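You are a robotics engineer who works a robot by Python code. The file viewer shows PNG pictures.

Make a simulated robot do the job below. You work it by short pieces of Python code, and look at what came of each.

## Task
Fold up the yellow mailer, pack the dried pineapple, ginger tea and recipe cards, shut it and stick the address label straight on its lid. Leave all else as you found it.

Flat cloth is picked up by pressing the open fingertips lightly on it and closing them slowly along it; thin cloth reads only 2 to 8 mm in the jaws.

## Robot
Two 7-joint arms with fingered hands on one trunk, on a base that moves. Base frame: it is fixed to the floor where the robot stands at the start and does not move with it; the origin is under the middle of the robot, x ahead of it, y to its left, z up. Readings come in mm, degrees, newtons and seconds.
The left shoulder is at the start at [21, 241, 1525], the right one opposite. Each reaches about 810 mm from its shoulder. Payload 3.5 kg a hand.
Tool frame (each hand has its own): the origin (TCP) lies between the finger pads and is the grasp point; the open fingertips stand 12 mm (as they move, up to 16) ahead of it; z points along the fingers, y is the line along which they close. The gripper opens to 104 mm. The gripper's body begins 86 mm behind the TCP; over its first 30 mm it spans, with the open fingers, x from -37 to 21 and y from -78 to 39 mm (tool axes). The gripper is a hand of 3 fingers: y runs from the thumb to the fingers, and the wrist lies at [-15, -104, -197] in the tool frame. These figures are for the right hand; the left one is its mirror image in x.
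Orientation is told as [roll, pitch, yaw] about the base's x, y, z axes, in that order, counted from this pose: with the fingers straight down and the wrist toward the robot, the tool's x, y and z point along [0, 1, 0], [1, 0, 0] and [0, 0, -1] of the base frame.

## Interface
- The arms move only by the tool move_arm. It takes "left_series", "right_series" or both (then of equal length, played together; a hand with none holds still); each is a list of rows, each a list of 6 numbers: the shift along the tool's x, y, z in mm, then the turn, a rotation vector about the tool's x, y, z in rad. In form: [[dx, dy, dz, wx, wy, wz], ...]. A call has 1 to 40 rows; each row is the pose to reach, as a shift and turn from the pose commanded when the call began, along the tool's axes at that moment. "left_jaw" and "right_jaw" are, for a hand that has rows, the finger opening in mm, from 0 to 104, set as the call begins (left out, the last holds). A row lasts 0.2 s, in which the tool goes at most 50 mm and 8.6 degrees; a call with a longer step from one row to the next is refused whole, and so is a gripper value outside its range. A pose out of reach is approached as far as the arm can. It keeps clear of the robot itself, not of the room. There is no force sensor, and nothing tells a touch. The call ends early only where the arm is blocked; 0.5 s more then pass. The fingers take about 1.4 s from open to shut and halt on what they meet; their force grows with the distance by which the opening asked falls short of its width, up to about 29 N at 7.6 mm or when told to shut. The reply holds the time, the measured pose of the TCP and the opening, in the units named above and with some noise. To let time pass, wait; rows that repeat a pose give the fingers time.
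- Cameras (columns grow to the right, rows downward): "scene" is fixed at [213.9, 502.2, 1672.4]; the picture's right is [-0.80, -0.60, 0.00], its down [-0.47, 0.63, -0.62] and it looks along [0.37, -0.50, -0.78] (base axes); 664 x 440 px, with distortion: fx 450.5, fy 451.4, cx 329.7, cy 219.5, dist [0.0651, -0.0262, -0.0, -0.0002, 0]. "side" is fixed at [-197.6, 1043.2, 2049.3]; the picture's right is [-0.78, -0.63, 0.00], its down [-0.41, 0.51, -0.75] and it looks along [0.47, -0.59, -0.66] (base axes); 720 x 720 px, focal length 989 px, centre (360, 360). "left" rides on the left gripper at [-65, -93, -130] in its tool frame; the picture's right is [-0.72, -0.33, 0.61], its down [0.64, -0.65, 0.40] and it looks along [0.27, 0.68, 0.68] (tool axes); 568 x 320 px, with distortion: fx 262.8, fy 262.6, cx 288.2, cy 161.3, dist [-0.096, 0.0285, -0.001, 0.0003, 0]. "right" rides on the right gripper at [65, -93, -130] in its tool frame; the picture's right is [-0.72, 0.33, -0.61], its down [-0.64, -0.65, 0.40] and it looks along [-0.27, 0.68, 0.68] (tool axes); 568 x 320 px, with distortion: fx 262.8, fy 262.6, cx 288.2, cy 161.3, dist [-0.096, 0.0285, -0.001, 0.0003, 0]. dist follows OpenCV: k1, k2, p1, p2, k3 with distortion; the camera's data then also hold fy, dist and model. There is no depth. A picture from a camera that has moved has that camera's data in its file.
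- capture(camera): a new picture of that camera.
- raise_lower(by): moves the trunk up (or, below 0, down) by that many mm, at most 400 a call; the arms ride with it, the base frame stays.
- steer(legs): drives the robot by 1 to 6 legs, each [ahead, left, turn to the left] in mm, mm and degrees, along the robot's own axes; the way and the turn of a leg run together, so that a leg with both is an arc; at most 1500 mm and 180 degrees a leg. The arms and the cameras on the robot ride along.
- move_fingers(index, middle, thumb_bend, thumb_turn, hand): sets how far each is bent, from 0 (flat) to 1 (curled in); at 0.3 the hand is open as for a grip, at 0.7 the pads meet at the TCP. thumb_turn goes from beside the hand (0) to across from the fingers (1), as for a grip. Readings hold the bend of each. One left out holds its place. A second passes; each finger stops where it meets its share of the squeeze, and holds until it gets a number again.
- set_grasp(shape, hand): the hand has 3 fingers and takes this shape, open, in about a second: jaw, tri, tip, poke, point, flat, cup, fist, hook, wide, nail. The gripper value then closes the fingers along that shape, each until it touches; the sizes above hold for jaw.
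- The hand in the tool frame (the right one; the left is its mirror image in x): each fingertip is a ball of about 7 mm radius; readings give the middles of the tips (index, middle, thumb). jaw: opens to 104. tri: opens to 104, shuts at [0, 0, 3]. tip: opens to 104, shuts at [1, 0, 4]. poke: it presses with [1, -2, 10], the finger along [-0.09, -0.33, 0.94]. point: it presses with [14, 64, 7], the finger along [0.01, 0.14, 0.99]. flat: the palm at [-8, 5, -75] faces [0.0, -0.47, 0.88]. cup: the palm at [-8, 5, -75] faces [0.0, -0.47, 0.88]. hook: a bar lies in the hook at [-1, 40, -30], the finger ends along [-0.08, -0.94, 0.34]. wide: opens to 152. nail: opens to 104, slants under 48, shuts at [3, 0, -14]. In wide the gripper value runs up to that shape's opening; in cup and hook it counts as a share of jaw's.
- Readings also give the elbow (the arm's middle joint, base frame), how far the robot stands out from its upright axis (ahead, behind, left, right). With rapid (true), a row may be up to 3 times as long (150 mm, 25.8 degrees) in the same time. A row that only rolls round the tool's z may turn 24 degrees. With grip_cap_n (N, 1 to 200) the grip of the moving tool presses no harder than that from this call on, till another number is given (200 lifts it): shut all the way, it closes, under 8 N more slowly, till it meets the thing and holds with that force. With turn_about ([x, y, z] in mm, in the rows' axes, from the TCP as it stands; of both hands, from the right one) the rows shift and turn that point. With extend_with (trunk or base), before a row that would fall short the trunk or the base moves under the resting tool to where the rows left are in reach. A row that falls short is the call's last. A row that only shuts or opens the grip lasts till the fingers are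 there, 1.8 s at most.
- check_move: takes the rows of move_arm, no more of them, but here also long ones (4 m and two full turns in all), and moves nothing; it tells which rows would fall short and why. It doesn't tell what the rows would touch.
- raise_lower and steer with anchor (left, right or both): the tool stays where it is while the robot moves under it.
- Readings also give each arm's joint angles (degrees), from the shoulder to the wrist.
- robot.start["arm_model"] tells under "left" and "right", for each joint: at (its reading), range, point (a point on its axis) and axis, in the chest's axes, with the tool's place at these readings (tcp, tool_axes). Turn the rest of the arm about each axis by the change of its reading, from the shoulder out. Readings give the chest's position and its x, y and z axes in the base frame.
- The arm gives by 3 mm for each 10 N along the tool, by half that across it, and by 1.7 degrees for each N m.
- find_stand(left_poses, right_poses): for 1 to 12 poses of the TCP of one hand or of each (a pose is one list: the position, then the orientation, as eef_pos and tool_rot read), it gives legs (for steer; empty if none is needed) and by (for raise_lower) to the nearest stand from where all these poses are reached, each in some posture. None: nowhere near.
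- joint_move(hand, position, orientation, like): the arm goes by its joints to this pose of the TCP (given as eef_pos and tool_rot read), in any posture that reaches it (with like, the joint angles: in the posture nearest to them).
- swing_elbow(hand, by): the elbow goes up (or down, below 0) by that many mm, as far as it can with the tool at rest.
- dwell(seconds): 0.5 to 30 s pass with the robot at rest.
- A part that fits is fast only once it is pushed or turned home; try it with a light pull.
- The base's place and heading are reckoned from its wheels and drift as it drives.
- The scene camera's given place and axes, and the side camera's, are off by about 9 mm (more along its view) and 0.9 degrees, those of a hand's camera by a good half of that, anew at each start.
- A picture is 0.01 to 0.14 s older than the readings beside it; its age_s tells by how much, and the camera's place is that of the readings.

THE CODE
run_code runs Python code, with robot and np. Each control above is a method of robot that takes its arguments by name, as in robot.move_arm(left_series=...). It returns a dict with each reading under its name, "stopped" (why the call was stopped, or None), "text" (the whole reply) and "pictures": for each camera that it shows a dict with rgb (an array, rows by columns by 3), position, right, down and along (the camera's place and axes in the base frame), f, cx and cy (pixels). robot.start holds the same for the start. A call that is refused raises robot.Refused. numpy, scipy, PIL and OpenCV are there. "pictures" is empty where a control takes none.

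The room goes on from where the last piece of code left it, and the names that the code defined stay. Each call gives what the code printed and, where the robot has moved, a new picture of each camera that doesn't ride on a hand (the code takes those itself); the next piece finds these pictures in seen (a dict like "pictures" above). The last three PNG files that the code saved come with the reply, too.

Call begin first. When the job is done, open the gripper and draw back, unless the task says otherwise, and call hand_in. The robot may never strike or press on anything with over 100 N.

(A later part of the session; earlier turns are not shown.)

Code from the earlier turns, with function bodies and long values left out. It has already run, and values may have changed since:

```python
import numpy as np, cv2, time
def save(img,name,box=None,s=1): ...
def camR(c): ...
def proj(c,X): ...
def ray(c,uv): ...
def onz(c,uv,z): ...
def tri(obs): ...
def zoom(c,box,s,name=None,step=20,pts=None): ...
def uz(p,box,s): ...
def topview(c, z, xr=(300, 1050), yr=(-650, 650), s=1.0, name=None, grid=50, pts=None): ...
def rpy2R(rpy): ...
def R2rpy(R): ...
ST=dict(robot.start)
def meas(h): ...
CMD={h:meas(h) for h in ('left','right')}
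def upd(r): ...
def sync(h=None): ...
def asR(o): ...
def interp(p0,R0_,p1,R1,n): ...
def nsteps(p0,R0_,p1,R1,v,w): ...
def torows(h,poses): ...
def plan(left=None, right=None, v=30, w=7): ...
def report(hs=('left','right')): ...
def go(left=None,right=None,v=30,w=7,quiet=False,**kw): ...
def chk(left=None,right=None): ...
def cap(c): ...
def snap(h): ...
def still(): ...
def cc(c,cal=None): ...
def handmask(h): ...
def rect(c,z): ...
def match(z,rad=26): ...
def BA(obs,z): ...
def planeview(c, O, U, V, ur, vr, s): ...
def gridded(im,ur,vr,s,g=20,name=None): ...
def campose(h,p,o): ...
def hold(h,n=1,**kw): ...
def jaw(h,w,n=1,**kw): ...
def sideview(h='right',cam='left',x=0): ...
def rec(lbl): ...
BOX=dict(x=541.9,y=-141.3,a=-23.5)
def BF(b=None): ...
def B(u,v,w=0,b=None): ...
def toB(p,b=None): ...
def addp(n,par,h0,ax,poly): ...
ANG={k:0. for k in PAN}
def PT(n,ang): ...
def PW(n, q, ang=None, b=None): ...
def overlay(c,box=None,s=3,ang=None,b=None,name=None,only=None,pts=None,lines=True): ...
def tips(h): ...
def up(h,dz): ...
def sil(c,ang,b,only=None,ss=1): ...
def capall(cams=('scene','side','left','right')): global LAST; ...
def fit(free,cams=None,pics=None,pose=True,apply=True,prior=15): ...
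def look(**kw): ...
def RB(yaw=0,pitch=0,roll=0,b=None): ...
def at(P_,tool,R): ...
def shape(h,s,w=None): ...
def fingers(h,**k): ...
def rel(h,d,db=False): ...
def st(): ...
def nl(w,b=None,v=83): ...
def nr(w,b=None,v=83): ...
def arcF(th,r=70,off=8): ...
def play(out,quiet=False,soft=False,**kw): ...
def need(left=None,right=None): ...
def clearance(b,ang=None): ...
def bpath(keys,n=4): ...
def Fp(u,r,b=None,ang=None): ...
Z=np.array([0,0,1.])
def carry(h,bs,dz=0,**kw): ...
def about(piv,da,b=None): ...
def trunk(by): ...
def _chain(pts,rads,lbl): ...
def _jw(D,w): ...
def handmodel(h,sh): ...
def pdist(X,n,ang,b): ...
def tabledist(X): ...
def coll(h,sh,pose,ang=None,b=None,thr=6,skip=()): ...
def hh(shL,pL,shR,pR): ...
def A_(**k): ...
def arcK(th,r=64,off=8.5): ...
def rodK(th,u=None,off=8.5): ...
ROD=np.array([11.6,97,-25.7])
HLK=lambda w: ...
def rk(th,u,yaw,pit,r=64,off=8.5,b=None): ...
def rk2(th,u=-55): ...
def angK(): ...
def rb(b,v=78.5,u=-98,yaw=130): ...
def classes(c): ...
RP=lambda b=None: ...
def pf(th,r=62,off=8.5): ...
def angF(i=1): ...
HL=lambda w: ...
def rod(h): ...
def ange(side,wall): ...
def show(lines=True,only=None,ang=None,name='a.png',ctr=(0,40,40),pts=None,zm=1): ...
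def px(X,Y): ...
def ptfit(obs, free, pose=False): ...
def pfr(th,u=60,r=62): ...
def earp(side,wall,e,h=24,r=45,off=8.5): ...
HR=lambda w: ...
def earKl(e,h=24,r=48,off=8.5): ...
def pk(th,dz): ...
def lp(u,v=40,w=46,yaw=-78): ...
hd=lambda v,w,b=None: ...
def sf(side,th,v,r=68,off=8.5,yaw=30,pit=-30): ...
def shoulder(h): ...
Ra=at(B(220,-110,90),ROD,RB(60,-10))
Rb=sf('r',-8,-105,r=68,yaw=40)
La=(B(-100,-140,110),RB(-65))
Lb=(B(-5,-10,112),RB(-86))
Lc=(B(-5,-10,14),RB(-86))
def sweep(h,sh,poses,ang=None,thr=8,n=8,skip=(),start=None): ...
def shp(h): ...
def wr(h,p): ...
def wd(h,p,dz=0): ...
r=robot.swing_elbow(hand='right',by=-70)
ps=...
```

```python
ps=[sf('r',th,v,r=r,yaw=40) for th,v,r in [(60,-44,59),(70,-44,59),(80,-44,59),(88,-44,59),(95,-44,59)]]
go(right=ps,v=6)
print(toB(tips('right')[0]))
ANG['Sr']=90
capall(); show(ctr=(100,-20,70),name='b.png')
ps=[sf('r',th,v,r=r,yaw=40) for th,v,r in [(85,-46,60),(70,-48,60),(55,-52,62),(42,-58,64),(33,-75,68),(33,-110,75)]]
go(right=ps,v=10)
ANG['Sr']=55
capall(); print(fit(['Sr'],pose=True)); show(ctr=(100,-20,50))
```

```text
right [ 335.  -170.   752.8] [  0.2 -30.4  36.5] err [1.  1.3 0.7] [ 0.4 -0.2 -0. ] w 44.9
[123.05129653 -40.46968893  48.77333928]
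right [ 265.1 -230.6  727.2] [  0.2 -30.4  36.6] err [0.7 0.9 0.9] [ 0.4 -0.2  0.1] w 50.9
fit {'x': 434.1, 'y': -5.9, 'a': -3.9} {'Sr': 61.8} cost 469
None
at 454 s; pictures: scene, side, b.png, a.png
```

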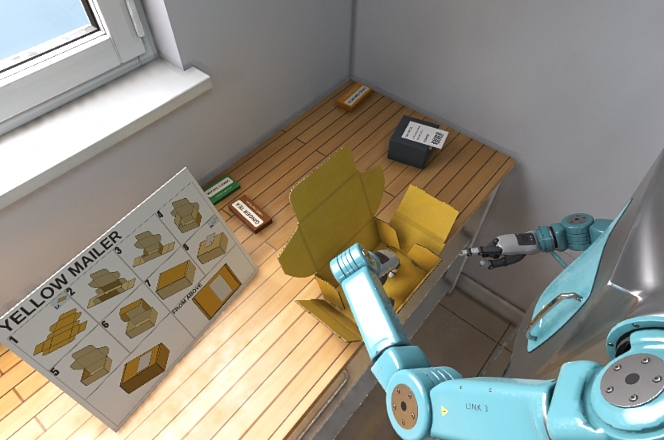

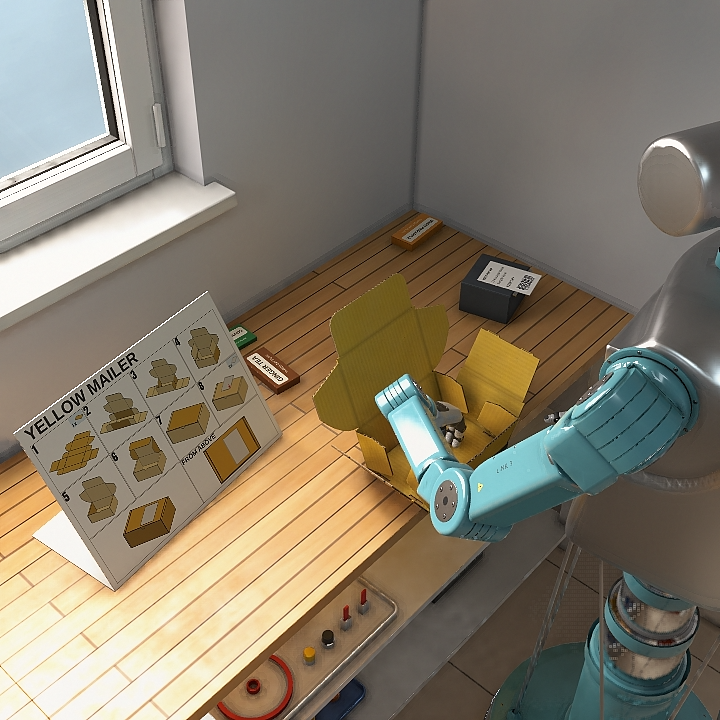

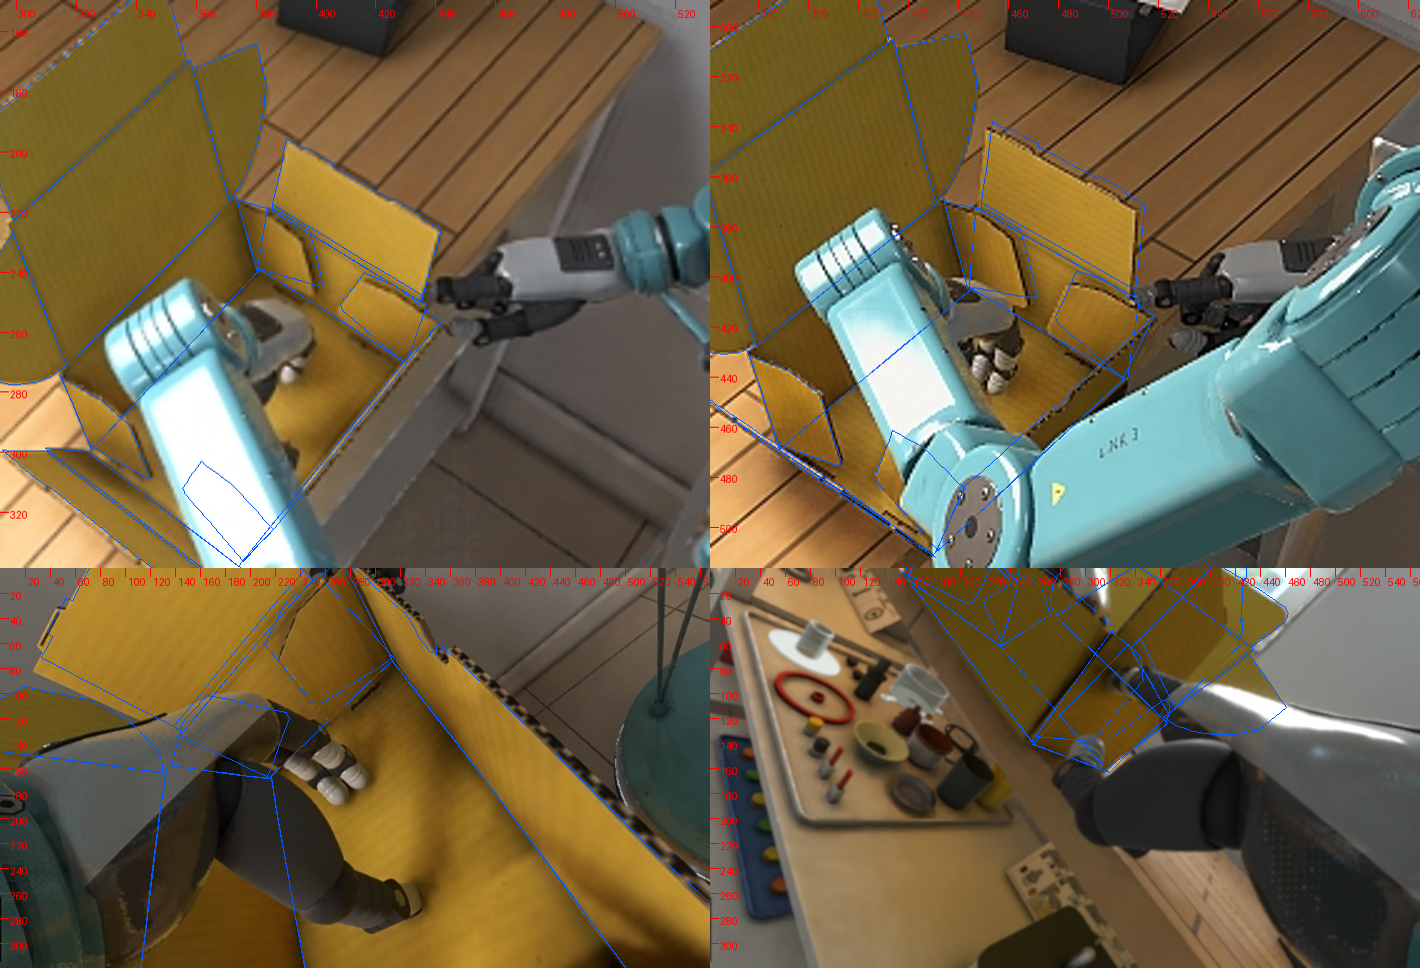

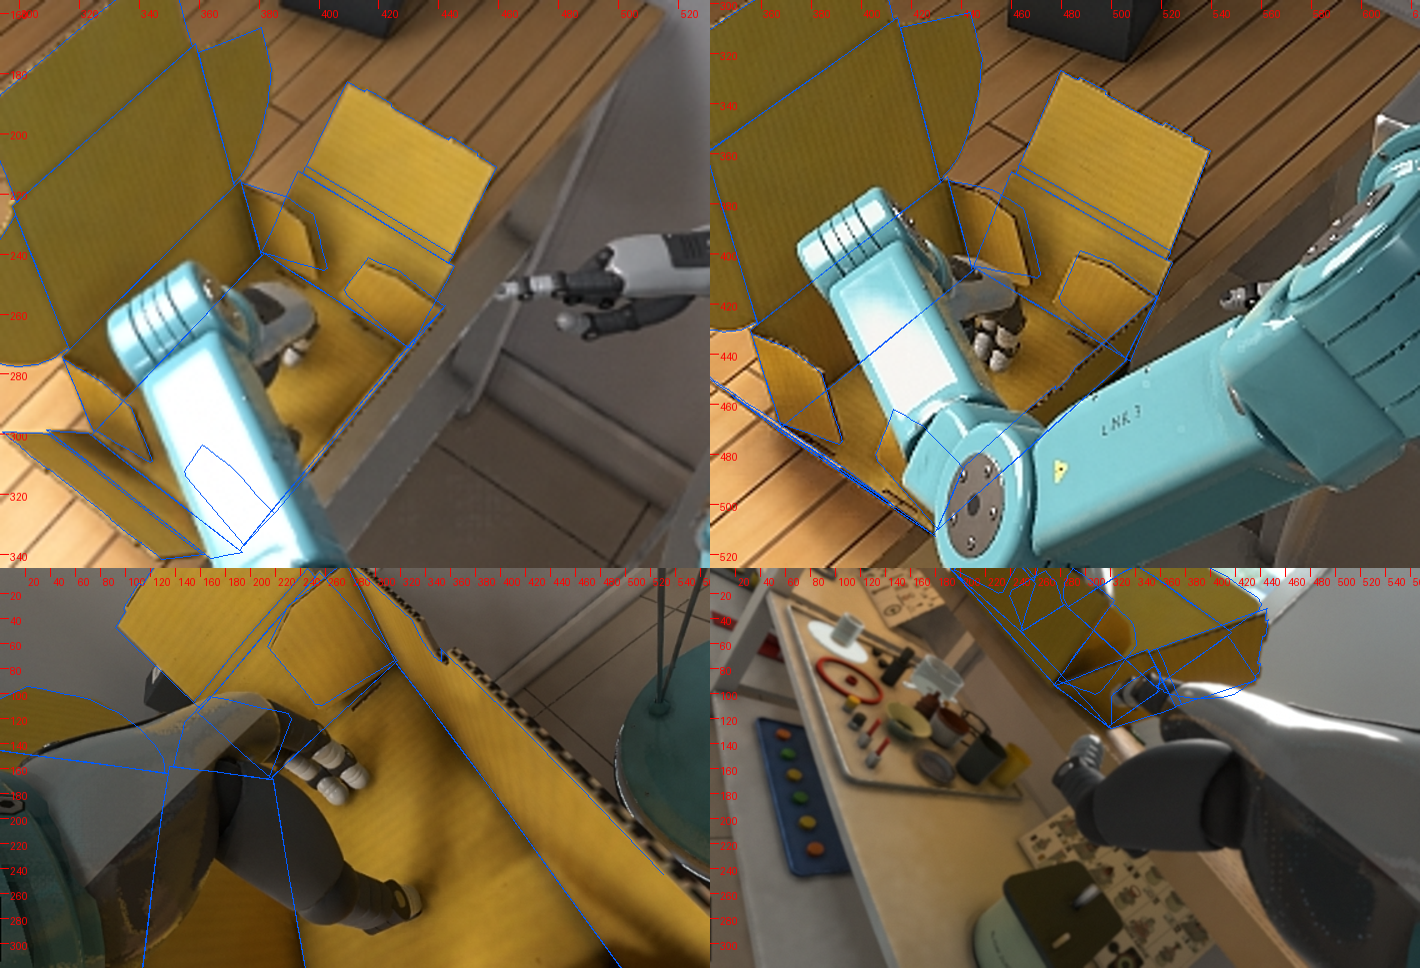

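```python
ANG['eKr']=95;ANG['eFr']=92
for yaw,pit in [(90,-10),(90,-25),(100,-20),(110,-20),(110,-35),(100,-35)]:
  for u in [85,70]:
    ps=[rk(th,u,yaw,pit,r=58) for th in [62,80,94]]
    print(yaw,pit,u,[wd('right',p) for p in ps],[wd('right',p,-100) for p in ps],np.round(wr('right',ps[0])),[coll('right','rod',p,A_(K=max(68,min(th,92))),thr=6) for p,th in zip(ps,[62,80,94])])
```

```text
90 -10 85 [604, 586, 573] [555, 537, 523] [ 544. -327.  944.] [{'K:ind1': 0, 'eKr:ind1': 0, 'Wr:ind0': 0, 'Wr:palm0': 5}, {'K:ind1': -3, 'lid:ind1': 4, 'eKr:ind1': -3, 'Wr:ind0': -2, 'Wr:palm0': 3}, {'K:ind1': -2, 'lid:ind1': 4, 'eKr:ind1': -2, 'Sr:thu2': 2, 'Ir:ind0': 1, 'Ir:palm0': -6, 'Wr:ind0': 0, 'Wr:palm0': 5}]
90 -10 70 [603, 585, 571] [554, 536, 522] [ 545. -312.  944.] [{'K:ind0': -5, 'lid:ind0': -1, 'eKr:ind0': -4, 'Wr:ind0': -7, 'Wr:palm0': -5}, {'K:ind0': -6, 'lid:ind0': -3, 'eKr:ind0': -4, 'Sr:thu2': 0, 'Wr:ind0': -8, 'Wr:palm0': -8}, {'K:ind0': -3, 'lid:ind1': -1, 'eKr:ind0': -2, 'Sr:thu2': -7, 'Ir:palm0': -6, 'Wr:ind0': -3, 'Wr:palm0': -4}]
90 -25 85 [644, 626, 613] [588, 569, 556] [ 542. -354.  881.] [{'K:ind1': 3, 'eKr:ind1': 3}, {'K:ind1': -2, 'eKr:ind1': -2}, {'K:ind1': -2, 'eKr:ind1': -2, 'Sr:ind0': -2, 'Sr:thu2': 6, 'Pr:ind0': -3, 'Ir:ind0': -3, 'Ir:palm0': 4}]
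90 -25 70 [642, 624, 612] [586, 568, 554] [ 543. -339.  881.] [{'K:ind0': 0, 'eKr:ind0': 0}, {'K:ind0': -3, 'lid:ind1': 6, 'eKr:ind0': -3, 'Sr:thu2': 1, 'Wr:ind0': 5}, {'K:ind0': -3, 'lid:ind1': 5, 'eKr:ind0': -3, 'Sr:ind0': 1, 'Sr:thu2': -8, 'Sr:palm0': 0, 'Pr:ind0': -2, 'Pr:palm0': -4, 'Ir:ind0': -3, 'Ir:palm0': -6, 'Wr:ind0': 5}]
100 -20 85 [663, 645, 632] [612, 594, 580] [ 585. -341.  903.] [{'K:ind1': 5, 'eKr:ind1': 5}, {'K:ind2': 0, 'eKr:ind1': 2}, {'K:ind2': -2, 'eKr:ind1': 2}]
100 -20 70 [662, 644, 631] [611, 593, 579] [ 586. -326.  903.] [{'K:ind0': 4, 'eKr:ind0': 4}, {'K:ind2': 0, 'lid:ind1': 6, 'eKr:ind0': 2, 'Wr:ind0': 5}, {'K:ind2': -2, 'eKr:ind0': 4, 'Sr:thu2': -3}]
110 -20 85 [696, 677, 664] [647, 629, 615] [ 627. -328.  903.] [{}, {'K:ind2': 0, 'eKr:ind1': 5}, {'K:ind2': -2, 'eKr:ind1': 5}]
110 -20 70 [695, 677, 663] [646, 628, 614] [ 628. -313.  903.] [{}, {'K:ind2': 0}, {'K:ind2': -2}]
110 -35 85 [739, 721, 708] [684, 666, 653] [ 631. -343.  836.] [{'K:ind2': 6, 'table:mid1': -6, 'table:thu1': -5, 'table:camT': 3}, {'K:ind2': 0, 'table:mid1': 3, 'table:thu1': 4}, {'K:ind2': -2, 'eKr:ind1': 5, 'table:mid1': 6}]
110 -35 70 [738, 720, 707] [683, 665, 651] [ 632. -328.  836.] [{'K:ind2': 6, 'table:mid1': -6, 'table:thu1': -5, 'table:camT': 3}, {'K:ind2': 0, 'table:mid1': 3, 'table:thu1': 4}, {'K:ind2': -2, 'Sr:thu2': 5, 'table:mid1': 6}]
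100 -35 85 [707, 689, 677] [649, 631, 618] [ 587. -357.  836.] [{'K:ind2': 6, 'table:mid1': -6, 'table:thu1': -5, 'table:camT': 3}, {'K:ind2': 0, 'eKr:ind1': 3, 'table:mid1': 3, 'table:thu1': 4}, {'K:ind2': -2, 'eKr:ind1': 2, 'Sr:ind0': 3, 'table:mid1': 6}]
100 -35 70 [705, 688, 675] [648, 629, 616] [ 588. -342.  836.] [{'K:ind2': 6, 'table:mid1': -6, 'table:thu1': -5, 'table:camT': 3}, {'K:ind2': 0, 'eKr:ind1': 5, 'table:mid1': 3, 'table:thu1': 4}, {'K:ind2': -2, 'eKr:ind1': 4, 'Sr:ind0': 5, 'Sr:thu2': -4, 'table:mid1': 6}]
at 454 s; pictures: none, as the robot has not moved
```

```python
def earpinch(K,roll,pit=0,a=45,r=52,e=92):
    P_=PW('eKr',np.array([[108+a,70+r,0.]]),A_(K=K,eKr=e))[0]
    return (P_,RB(90,pit,roll))
print(np.round(toB(earpinch(68,0)[0])),np.round(toB(wr('right',earpinch(68,0)))),np.round(toB(wr('right',earpinch(68,20)))))
for pit in [0,10]:
  for r0,r1 in [(0,20),(0,-20),(5,15),(-5,-15)]:
    print(pit,r0,r1)
    for K,ro,w_ in [(68,r0,30),(80,(r0+r1)/2,2),(92,r1,2)]:
        p=earpinch(K,ro,pit)
        print('   ',K,wd('right',p),coll('right',w_,p,A_(K=K,eKr=92),thr=12,skip=('eKr',)),hh(70,CMD['left'],w_,p))
```

```text
[106.  48.  65.] [210.  63. 262.] [210. 129. 245.]
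0 0 20
    68 503 {'Sr:thu1': 4, 'Pr:thu1': 4, 'Ir:thu1': 4} (36, 'mid0', 'ind1')
    80 527 {'Wr:palm1': 9, 'Wr:wrist0': -9} (37, 'mid0', 'ind2')
    92 555 {'K:mid0': 10, 'lid:mid0': -6, 'lid:palm0': -13, 'Sr:thu1': 8, 'Pr:thu1': 11, 'Ir:thu0': 10, 'Ir:wrist0': 2, 'Wr:thu0': 1, 'Wr:palm1': -19, 'Wr:wrist0': -23, 'Wr:cam0': 6} (28, 'mid0', 'mid1')
0 0 -20
    68 503 {'Sr:thu1': 4, 'Pr:thu1': 4, 'Ir:thu1': 4} (36, 'mid0', 'ind1')
    80 467 {'Ir:camT': 12} (34, 'mid0', 'mid0')
    92 439 {'Sr:thu1': 8, 'Pr:thu1': 11, 'Ir:thu0': 10, 'Ir:wrist0': 5, 'Ir:camT': 4} (19, 'mid0', 'mid0')
0 5 15
    68 519 {'Sr:thu1': 4, 'Pr:thu1': 4, 'Ir:thu1': 4} (36, 'mid0', 'ind1')
    80 527 {'Wr:palm1': 9, 'Wr:wrist0': -9} (37, 'mid0', 'ind2')
    92 538 {'lid:mid0': 0, 'lid:palm0': -12, 'Sr:thu1': 9, 'Pr:thu1': 12, 'Ir:thu0': 11, 'Ir:wrist0': 4, 'Wr:thu0': 9, 'Wr:palm1': -18, 'Wr:wrist0': -34} (28, 'mid0', 'mid1')
0 -5 -15
    68 488 {'Sr:thu1': 4, 'Pr:thu1': 4, 'Ir:thu1': 4} (35, 'mid0', 'ind1')
    80 467 {'Ir:camT': 12} (34, 'mid0', 'mid0')
    92 450 {'Sr:thu1': 9, 'Pr:thu1': 12, 'Ir:thu0': 11, 'Ir:wrist0': 8, 'Ir:camT': 2} (21, 'mid0', 'mid0')
10 0 20
    68 501 {'Sr:thu2': 7, 'Pr:thu1': 9, 'Ir:thu1': 9} (32, 'mid0', 'ind0')
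    80 524 {'lid:palm1': 9, 'lid:wrist0': 12, 'Wr:palm1': 9, 'Wr:wrist0': -8} (37, 'mid0', 'ind1')
    92 552 {'K:mid0': 7, 'lid:mid0': -6, 'lid:thu0': 7, 'lid:palm1': -14, 'lid:wrist0': 6, 'Sr:thu2': 11, 'Wr:thu0': 1, 'Wr:palm1': -19, 'Wr:wrist0': -22, 'Wr:cam0': 6} (26, 'mid0', 'mid1')
10 0 -20
    68 501 {'Sr:thu2': 7, 'Pr:thu1': 9, 'Ir:thu1': 9} (32, 'mid0', 'ind0')
    80 464 {} (29, 'mid0', 'mid0')
    92 435 {'Sr:thu2': 11, 'Ir:camT': 8} (13, 'mid0', 'mid0')
10 5 15
    68 516 {'Sr:thu2': 7, 'Pr:thu1': 9, 'Ir:thu1': 9} (34, 'mid0', 'ind1')
    80 524 {'lid:palm1': 9, 'lid:wrist0': 12, 'Wr:palm1': 9, 'Wr:wrist0': -8} (37, 'mid0', 'ind1')
    92 535 {'K:mid0': 12, 'lid:mid0': 0, 'lid:palm1': -18, 'lid:wrist0': 1, 'tuck:wrist0': 10, 'Sr:thu2': 11, 'Wr:thu0': 9, 'Wr:palm1': -18, 'Wr:wrist0': -34} (26, 'mid0', 'mid1')
10 -5 -15
    68 486 {'Sr:thu2': 7, 'Pr:thu1': 9, 'Ir:thu1': 9} (30, 'mid0', 'ind0')
    80 464 {} (29, 'mid0', 'mid0')
    92 446 {'Sr:thu2': 11, 'Ir:camT': 11} (15, 'mid0', 'mid0')
at 454 s; pictures: none, as the robot has not moved
```

```python
go(left=[(B(-5,-10,20),RB(-86))],v=8,quiet=True)
HLp=lambda w,u=-35,v=-15:(B(u,v,w),RB(-86,0,6))
print(np.round(toB(wr('left',HLp(5)))),coll('left',60,HLp(12),A_(K=92,F=92,eFl=95),thr=15))
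for th in [70,77,85,93]:
    p=pfr(th); print(th,np.round(toB(p[0]+asR(p[1])@ROD)),np.round(R2rpy(asR(p[1]))),wd('right',p),coll('right','rod',p,A_(F=max(77,min(th,92))),thr=6),hh(60,HLp(5),'rod',p))
print(need(right=[pfr(60),pfr(93)]))
print(sweep('right','rod',[pfr(60)],thr=15))
```

```text
[-138.  -28.  202.] {'base:ind2': 0, 'base:mid2': 1, 'base:thu2': 0, 'eFl:thu0': 13, 'table:ind2': 2, 'table:mid2': 3, 'table:thu2': 2}
70 [ 60. -99.  55.] [  0. -12.  54.] 374 {} (75, 'ind0', 'ind2')
77 [ 60. -92.  58.] [  0. -12.  54.] 374 {'F:ind2': 1} (69, 'ind0', 'ind2')
85 [ 60. -84.  61.] [  0. -12.  54.] 376 {'F:ind2': 1} (63, 'ind0', 'ind2')
93 [ 60. -75.  62.] [  0. -12.  54.] 379 {'F:ind2': 0} (57, 'ind0', 'ind2')
True
{}
at 455 s; pictures: scene, side
```

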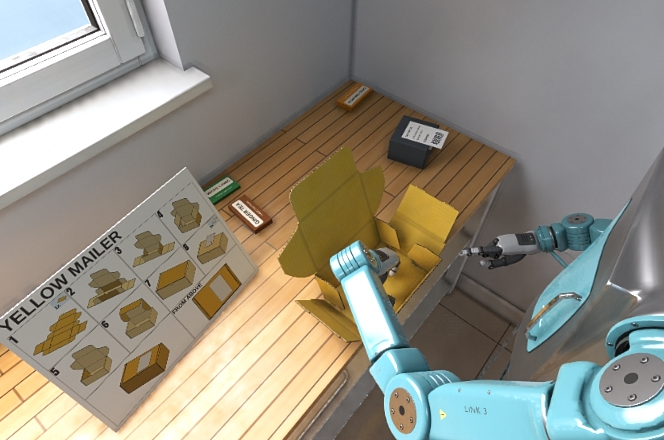

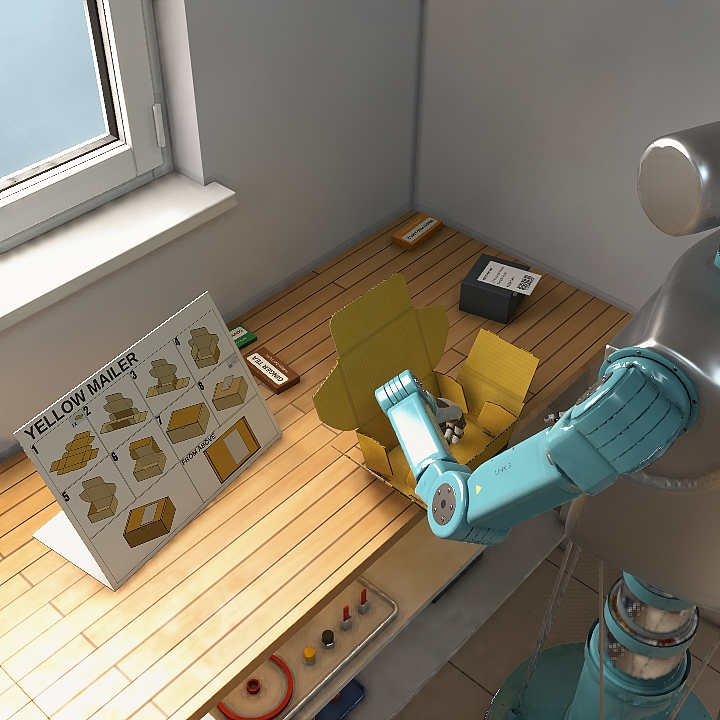

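```python
HLp=lambda w,u=-35,v=-15:(B(u,v,w),RB(-86,0,0))
go(left=[HLp(20)],left_jaw=60,v=10,quiet=True); robot.dwell(seconds=0.5)
go(left=[HLp(4)],v=6)
go(right=[pfr(60)],quiet=True)
go(right=[pfr(t) for t in [70,78,86,92,97]],v=5)
print(toB(tips('right')[0]))
ANG['F']=91
capall(); show(ctr=(40,-40,50),name='b.png')
go(right=[pfr(t) for t in [86,70,55]],v=8)
ANG['F']=86
capall(); fit([],pose=True); show(ctr=(40,-40,50))
```

```text
left [423.9  29.4 775. ] [  0.1  -0.2 -90. ] err [ 2.4 -0.6  7.7] [-0.2 -0.1 -0.1] w 59.6
right [ 315.1 -138.5  781.3] [ -0.3 -12.5  54.7] err [-1.   1.7  0.7] [ 0.2 -0.5  0.6] w 49.8
[ 58.96675912 -75.27469962  62.00207655]
right [ 273.1 -136.8  763.6] [ -0.2 -12.1  54.1] err [-1.4  0.5 -0.3] [-0.  -0.2  0. ] w 52.3
fit {'x': 437.1, 'y': -7.1, 'a': -2.2} {} cost 861
at 463 s; pictures: scene, side, b.png, a.png
```

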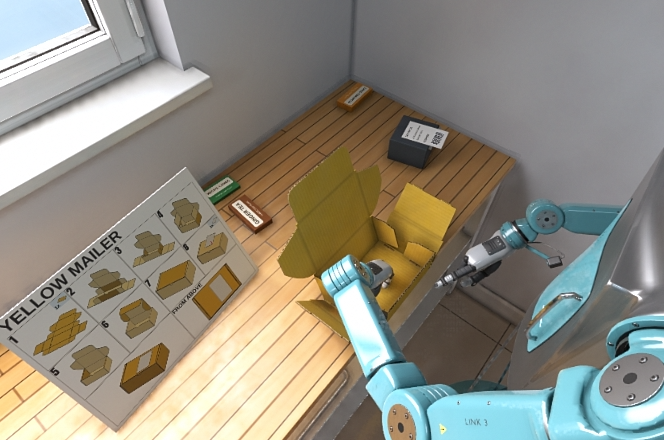

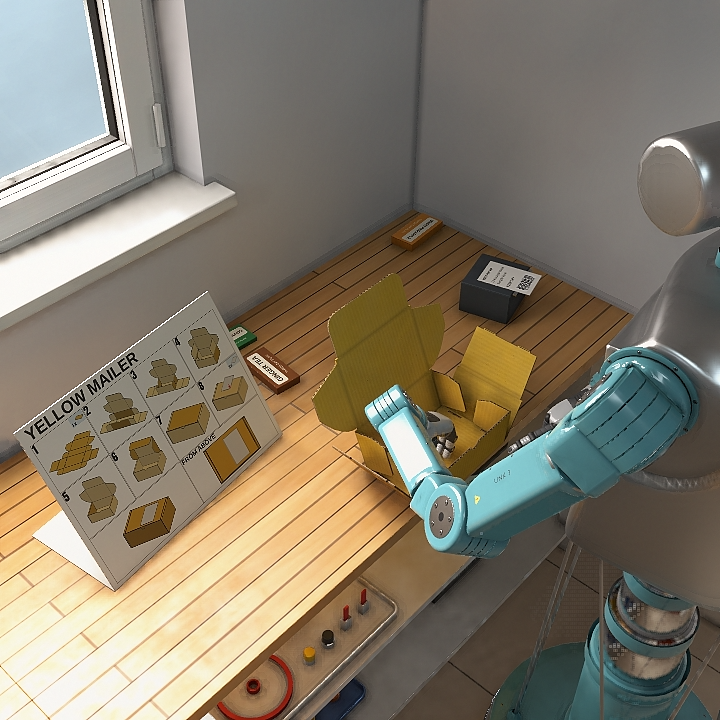

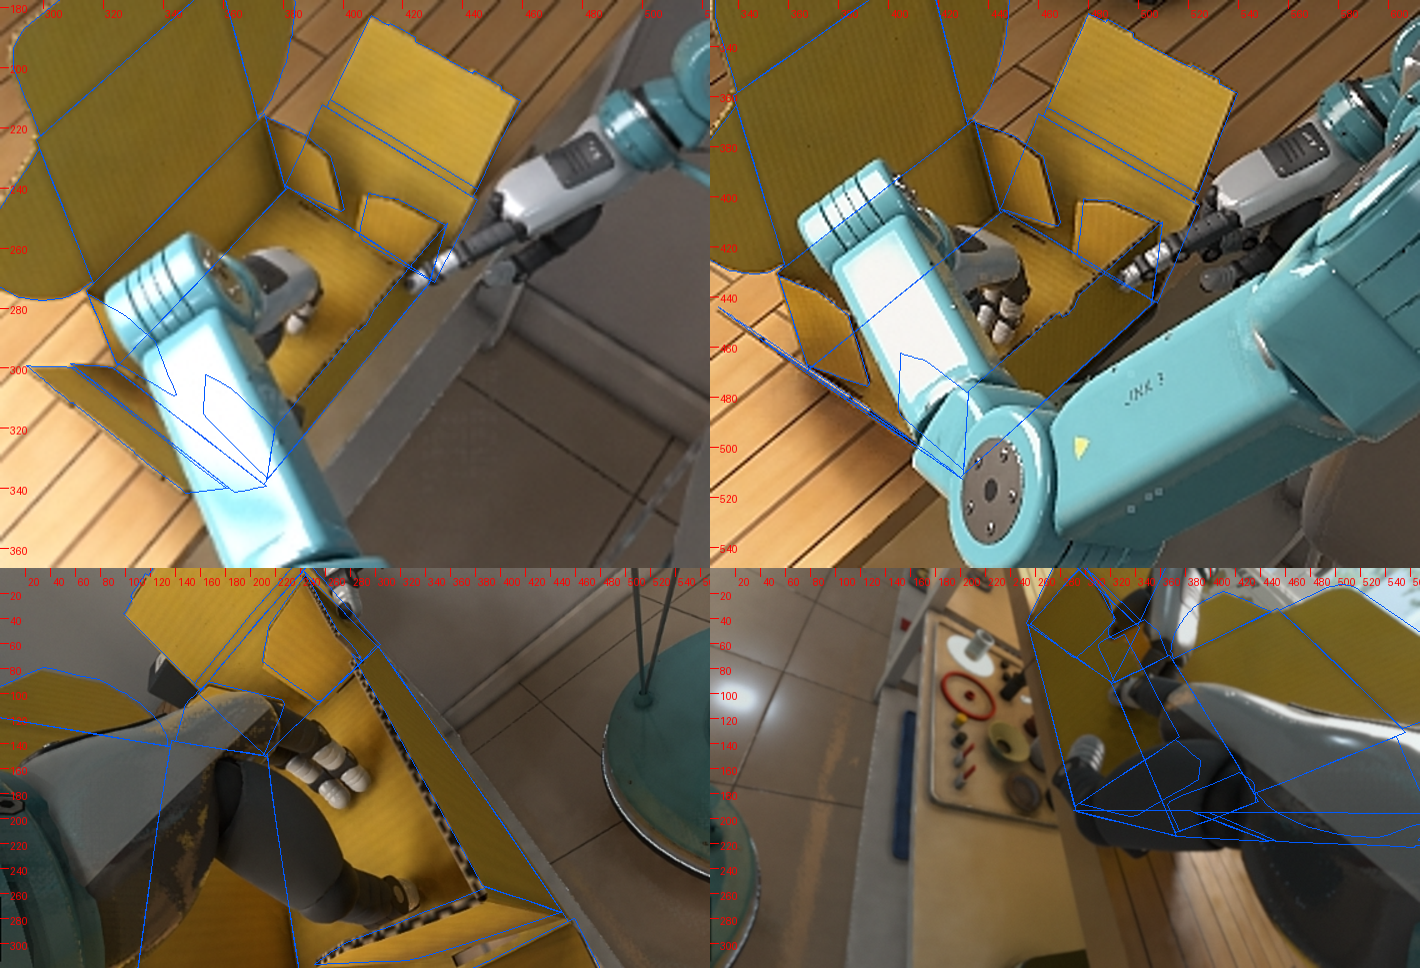

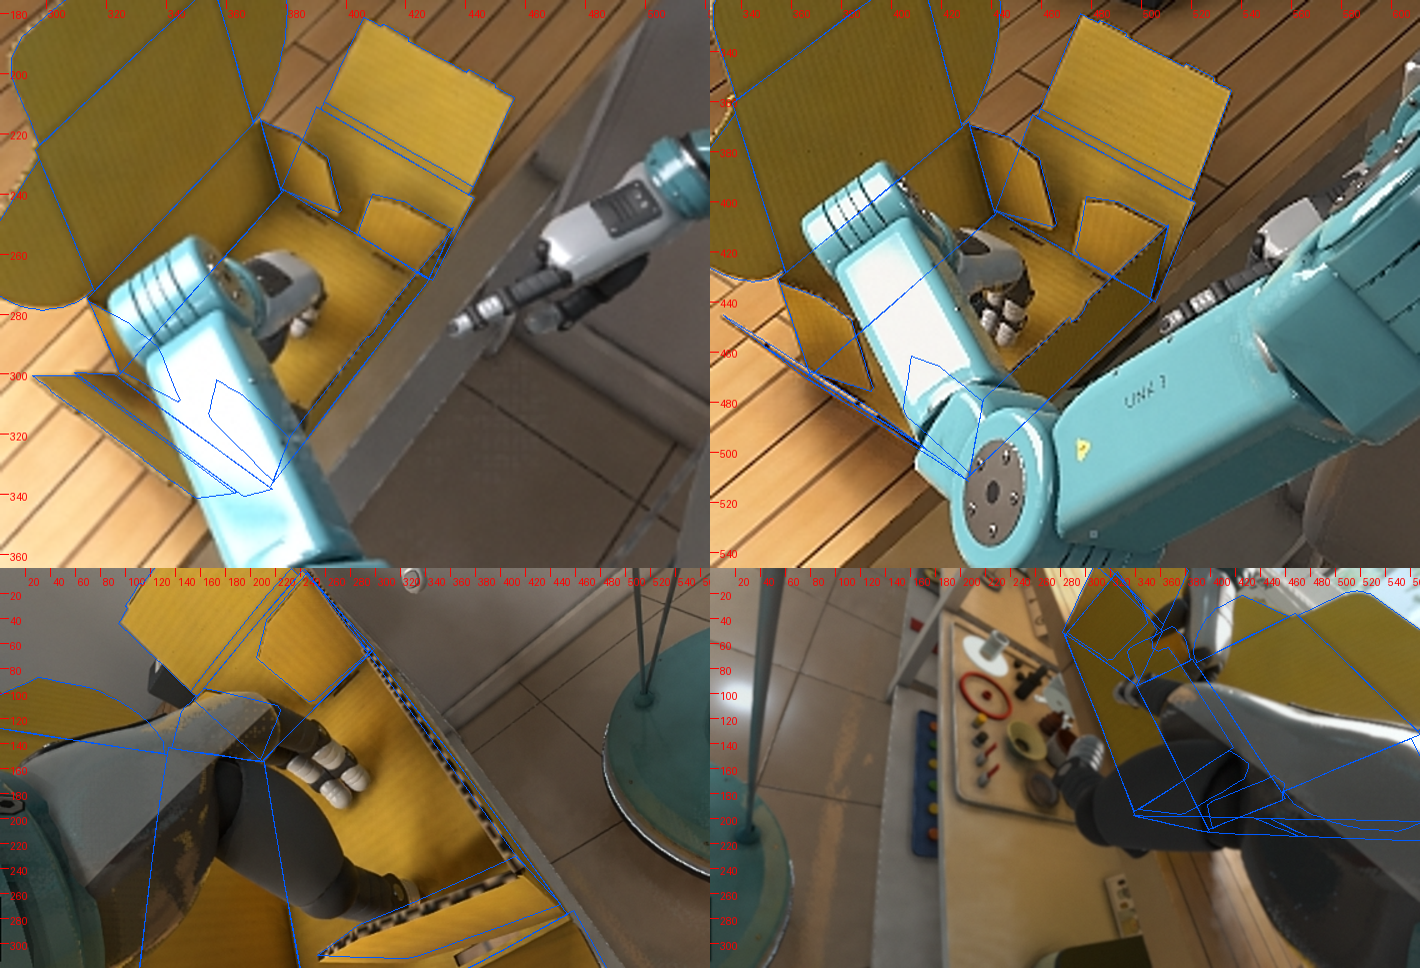

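```python
ANG['F']=84.5; ANG['eFl']=96
shape('right','jaw',30)
pe=earpinch(68,0,10,e=95)
pa=(pe[0]+Z*70,pe[1])
p1=(B(100,-130,135),RB(70,0)); p2=(B(106,-40,135),RB(90,10))
print(need(right=[p1,p2,pa,pe]))
print(sweep('right',30,[p1,p2,pa,pe],thr=10))
print([hh(60,CMD['left'],30,p) for p in [p1,p2,pa,pe]])
```

```text
right jaw [0.59, 0.59, 0.58, 1.0] [[5.9, 22.3, 3.4], [-10.7, 22.0, 4.0], [-0.2, -22.9, 2.8]]
True
{'Sr:thu2': (9, np.float64(4.0))}
[(103, 'palm0', 'mid1'), (69, 'palm0', 'mid1'), (87, 'palm0', 'mid1'), (58, 'mid0', 'ind0')]
at 466 s; pictures: scene, side
```

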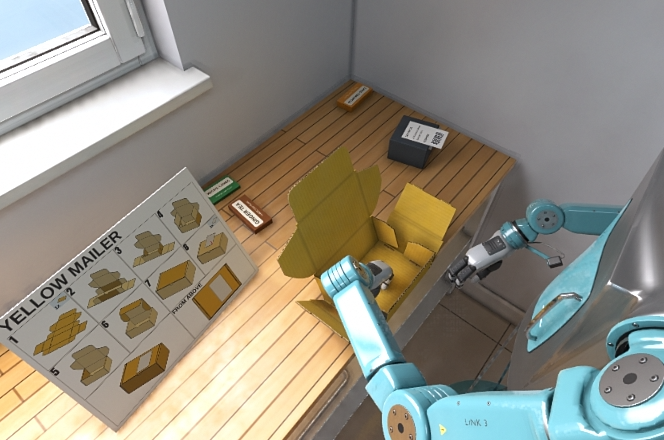

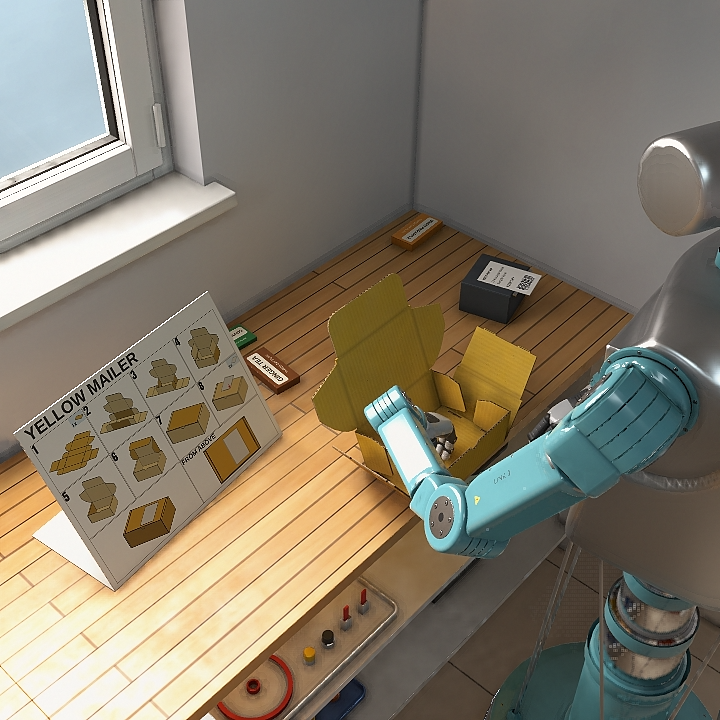

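```python
pe=earpinch(68,0,6,e=94); pa=(pe[0]+Z*70,pe[1])
go(right=[p1,p2,pa],quiet=True); print(ST['stands out'])
go(right=[pe],v=12); print(ST['stands out'])
look(ctr=(100,30,60),zm=1.5)
```

```text
[543.0, 240.0, 356.0, 374.0]
right [ 481.9 -113.7  829.5] [-0.2  6.1 87.9] err [1.  0.  1.2] [-0.1 -0.2  0.1] w 31.8
[541.0, 240.0, 356.0, 364.0]
at 471 s; pictures: scene, side, a.png
```

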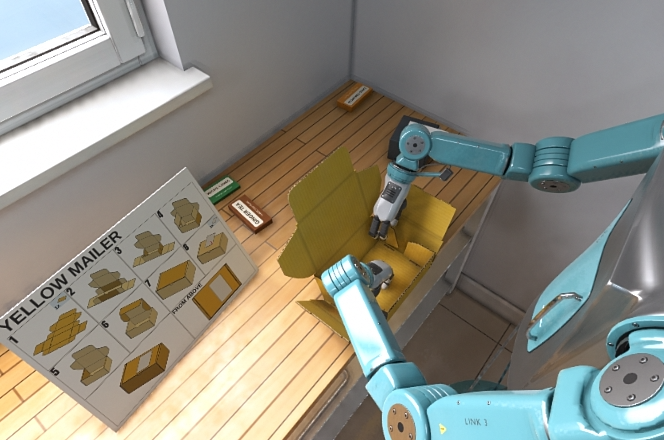

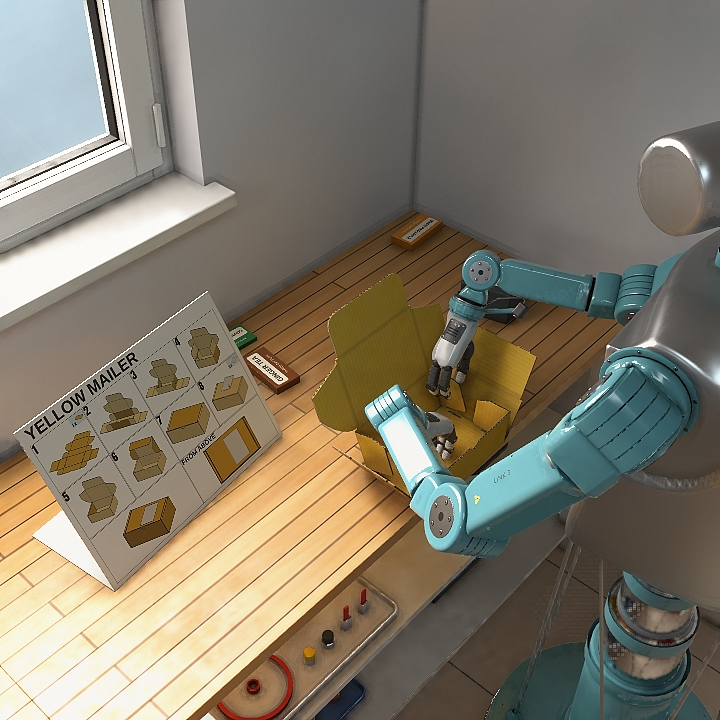

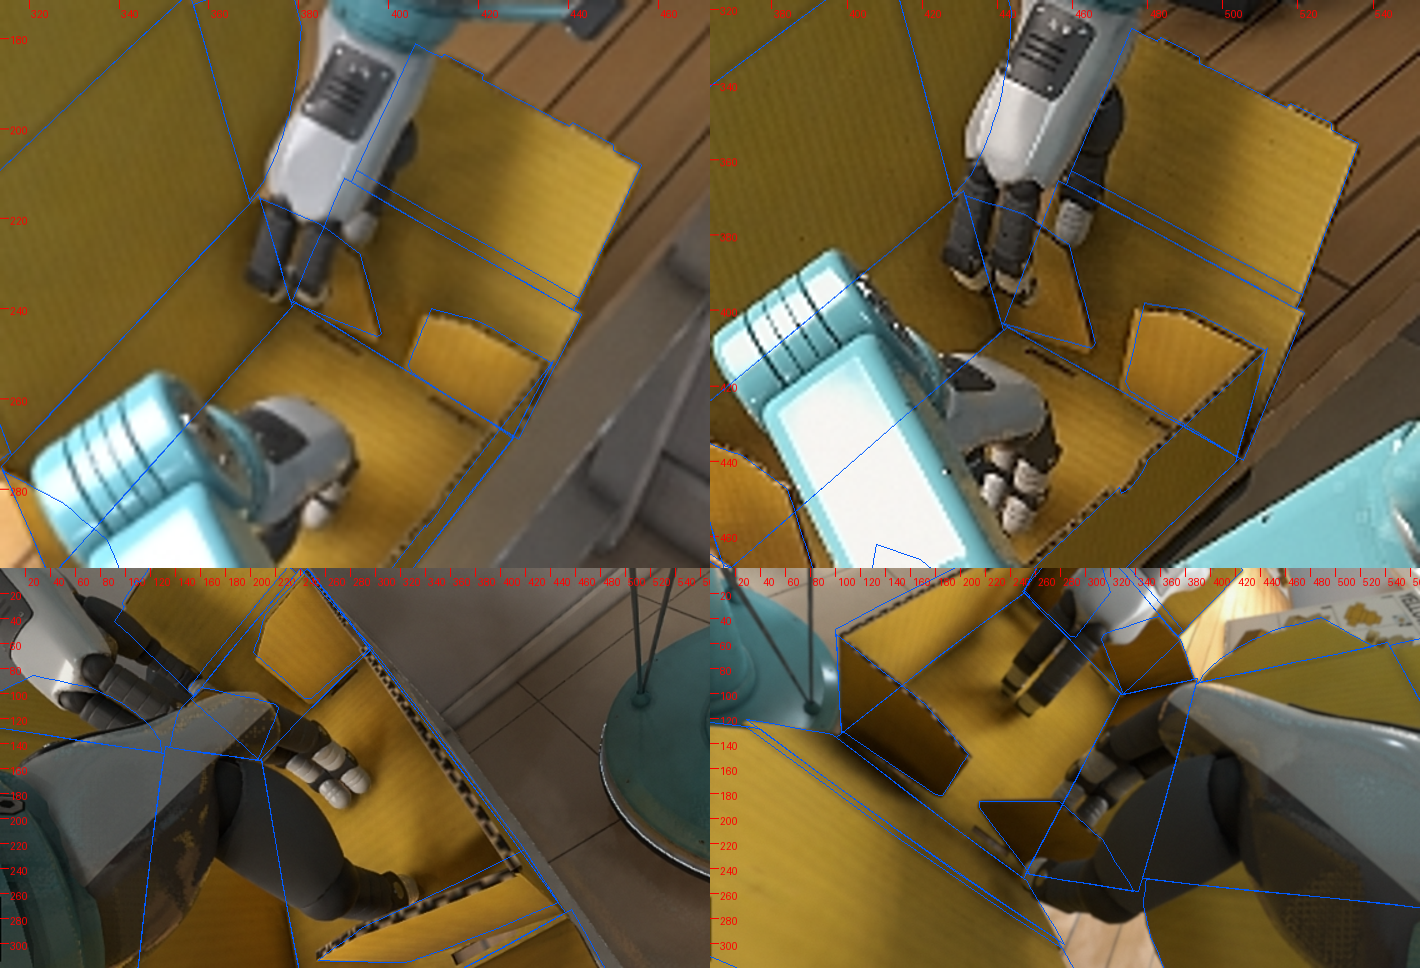

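```python
ANG['F']=86
jaw('right',0,grip_cap_n=20); print(ST['right_grip_width'],ST['right_fingertips'])
ps=[earpinch(K,-(K-68)*0.9,6,e=e) for K,e in [(72,94),(77,93),(82,92),(87,92),(91,92),(95,92)]]
go(right=ps,v=5,w=4)
ANG['K']=92;ANG['eKr']=92
capall(); fit(['K'],pose=True); show(ctr=(60,30,90),name='b.png')
```

```text
0.0 [[6.1, 5.9, 4.1], [-11.5, 5.3, 4.1], [0.3, -7.0, 2.7]]
right [ 454.9 -114.8  815.5] [-24.8   5.8  87.7] err [ 1.2 -0.5  4.3] [ 0.2 -0.5 -0.1] w 0.0
fit {'x': 436.3, 'y': -14.2, 'a': -1.5} {'K': 90.6} cost 1512
at 475 s; pictures: scene, side, b.png
```

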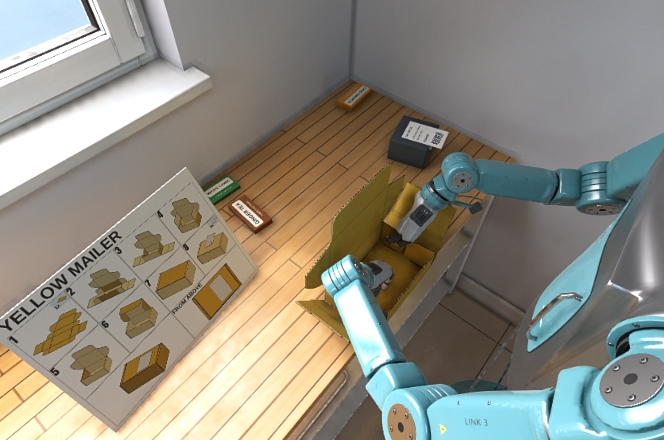

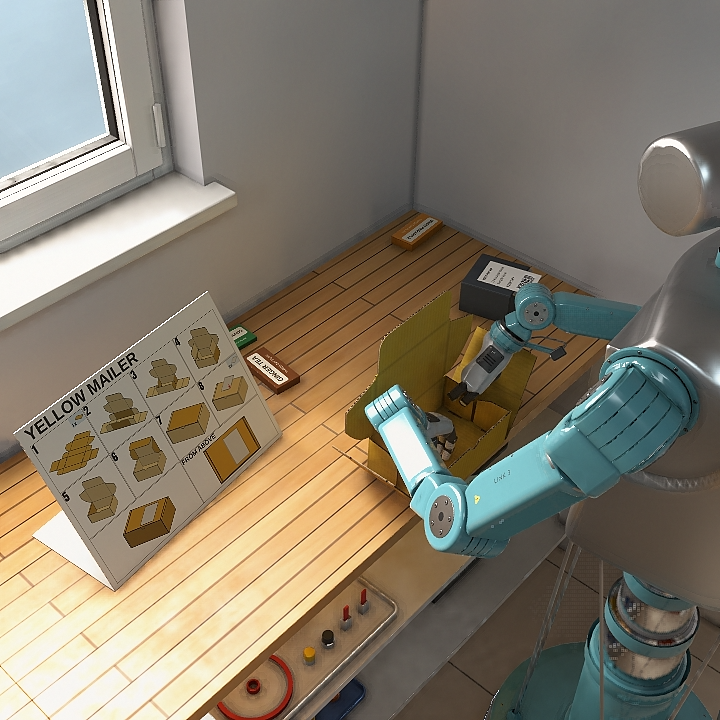

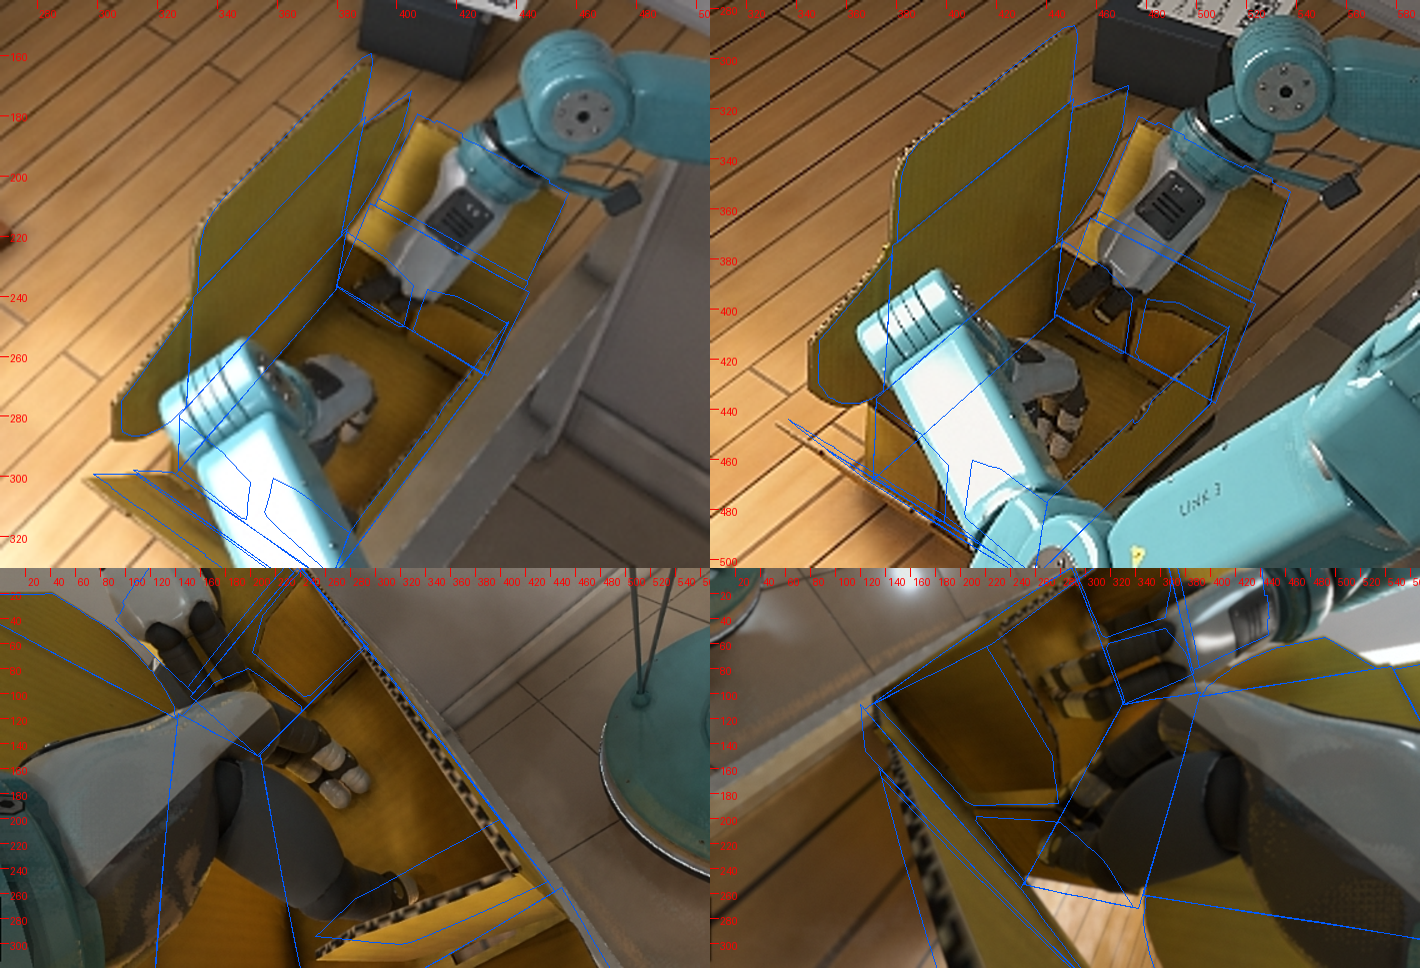

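```python
BOX.update(x=437.1,y=-7.1,a=-2.2)
jaw('right',24)
p=CMD['right']
go(right=[(p[0]-asR(p[1])[:,2]*45+Z*10,p[1]),(B(95,-30,150),RB(90,6,-10))],v=15,quiet=True)
ANG['K']=86
capall(); fit(['K','lid'],pose=False,cams=['scene','side']); show(ctr=(40,30,90))
```

```text
fit {'x': 437.1, 'y': -7.1, 'a': -2.2} {'K': 75.9, 'lid': 1.5} cost 336
at 479 s; pictures: scene, side, a.png
```

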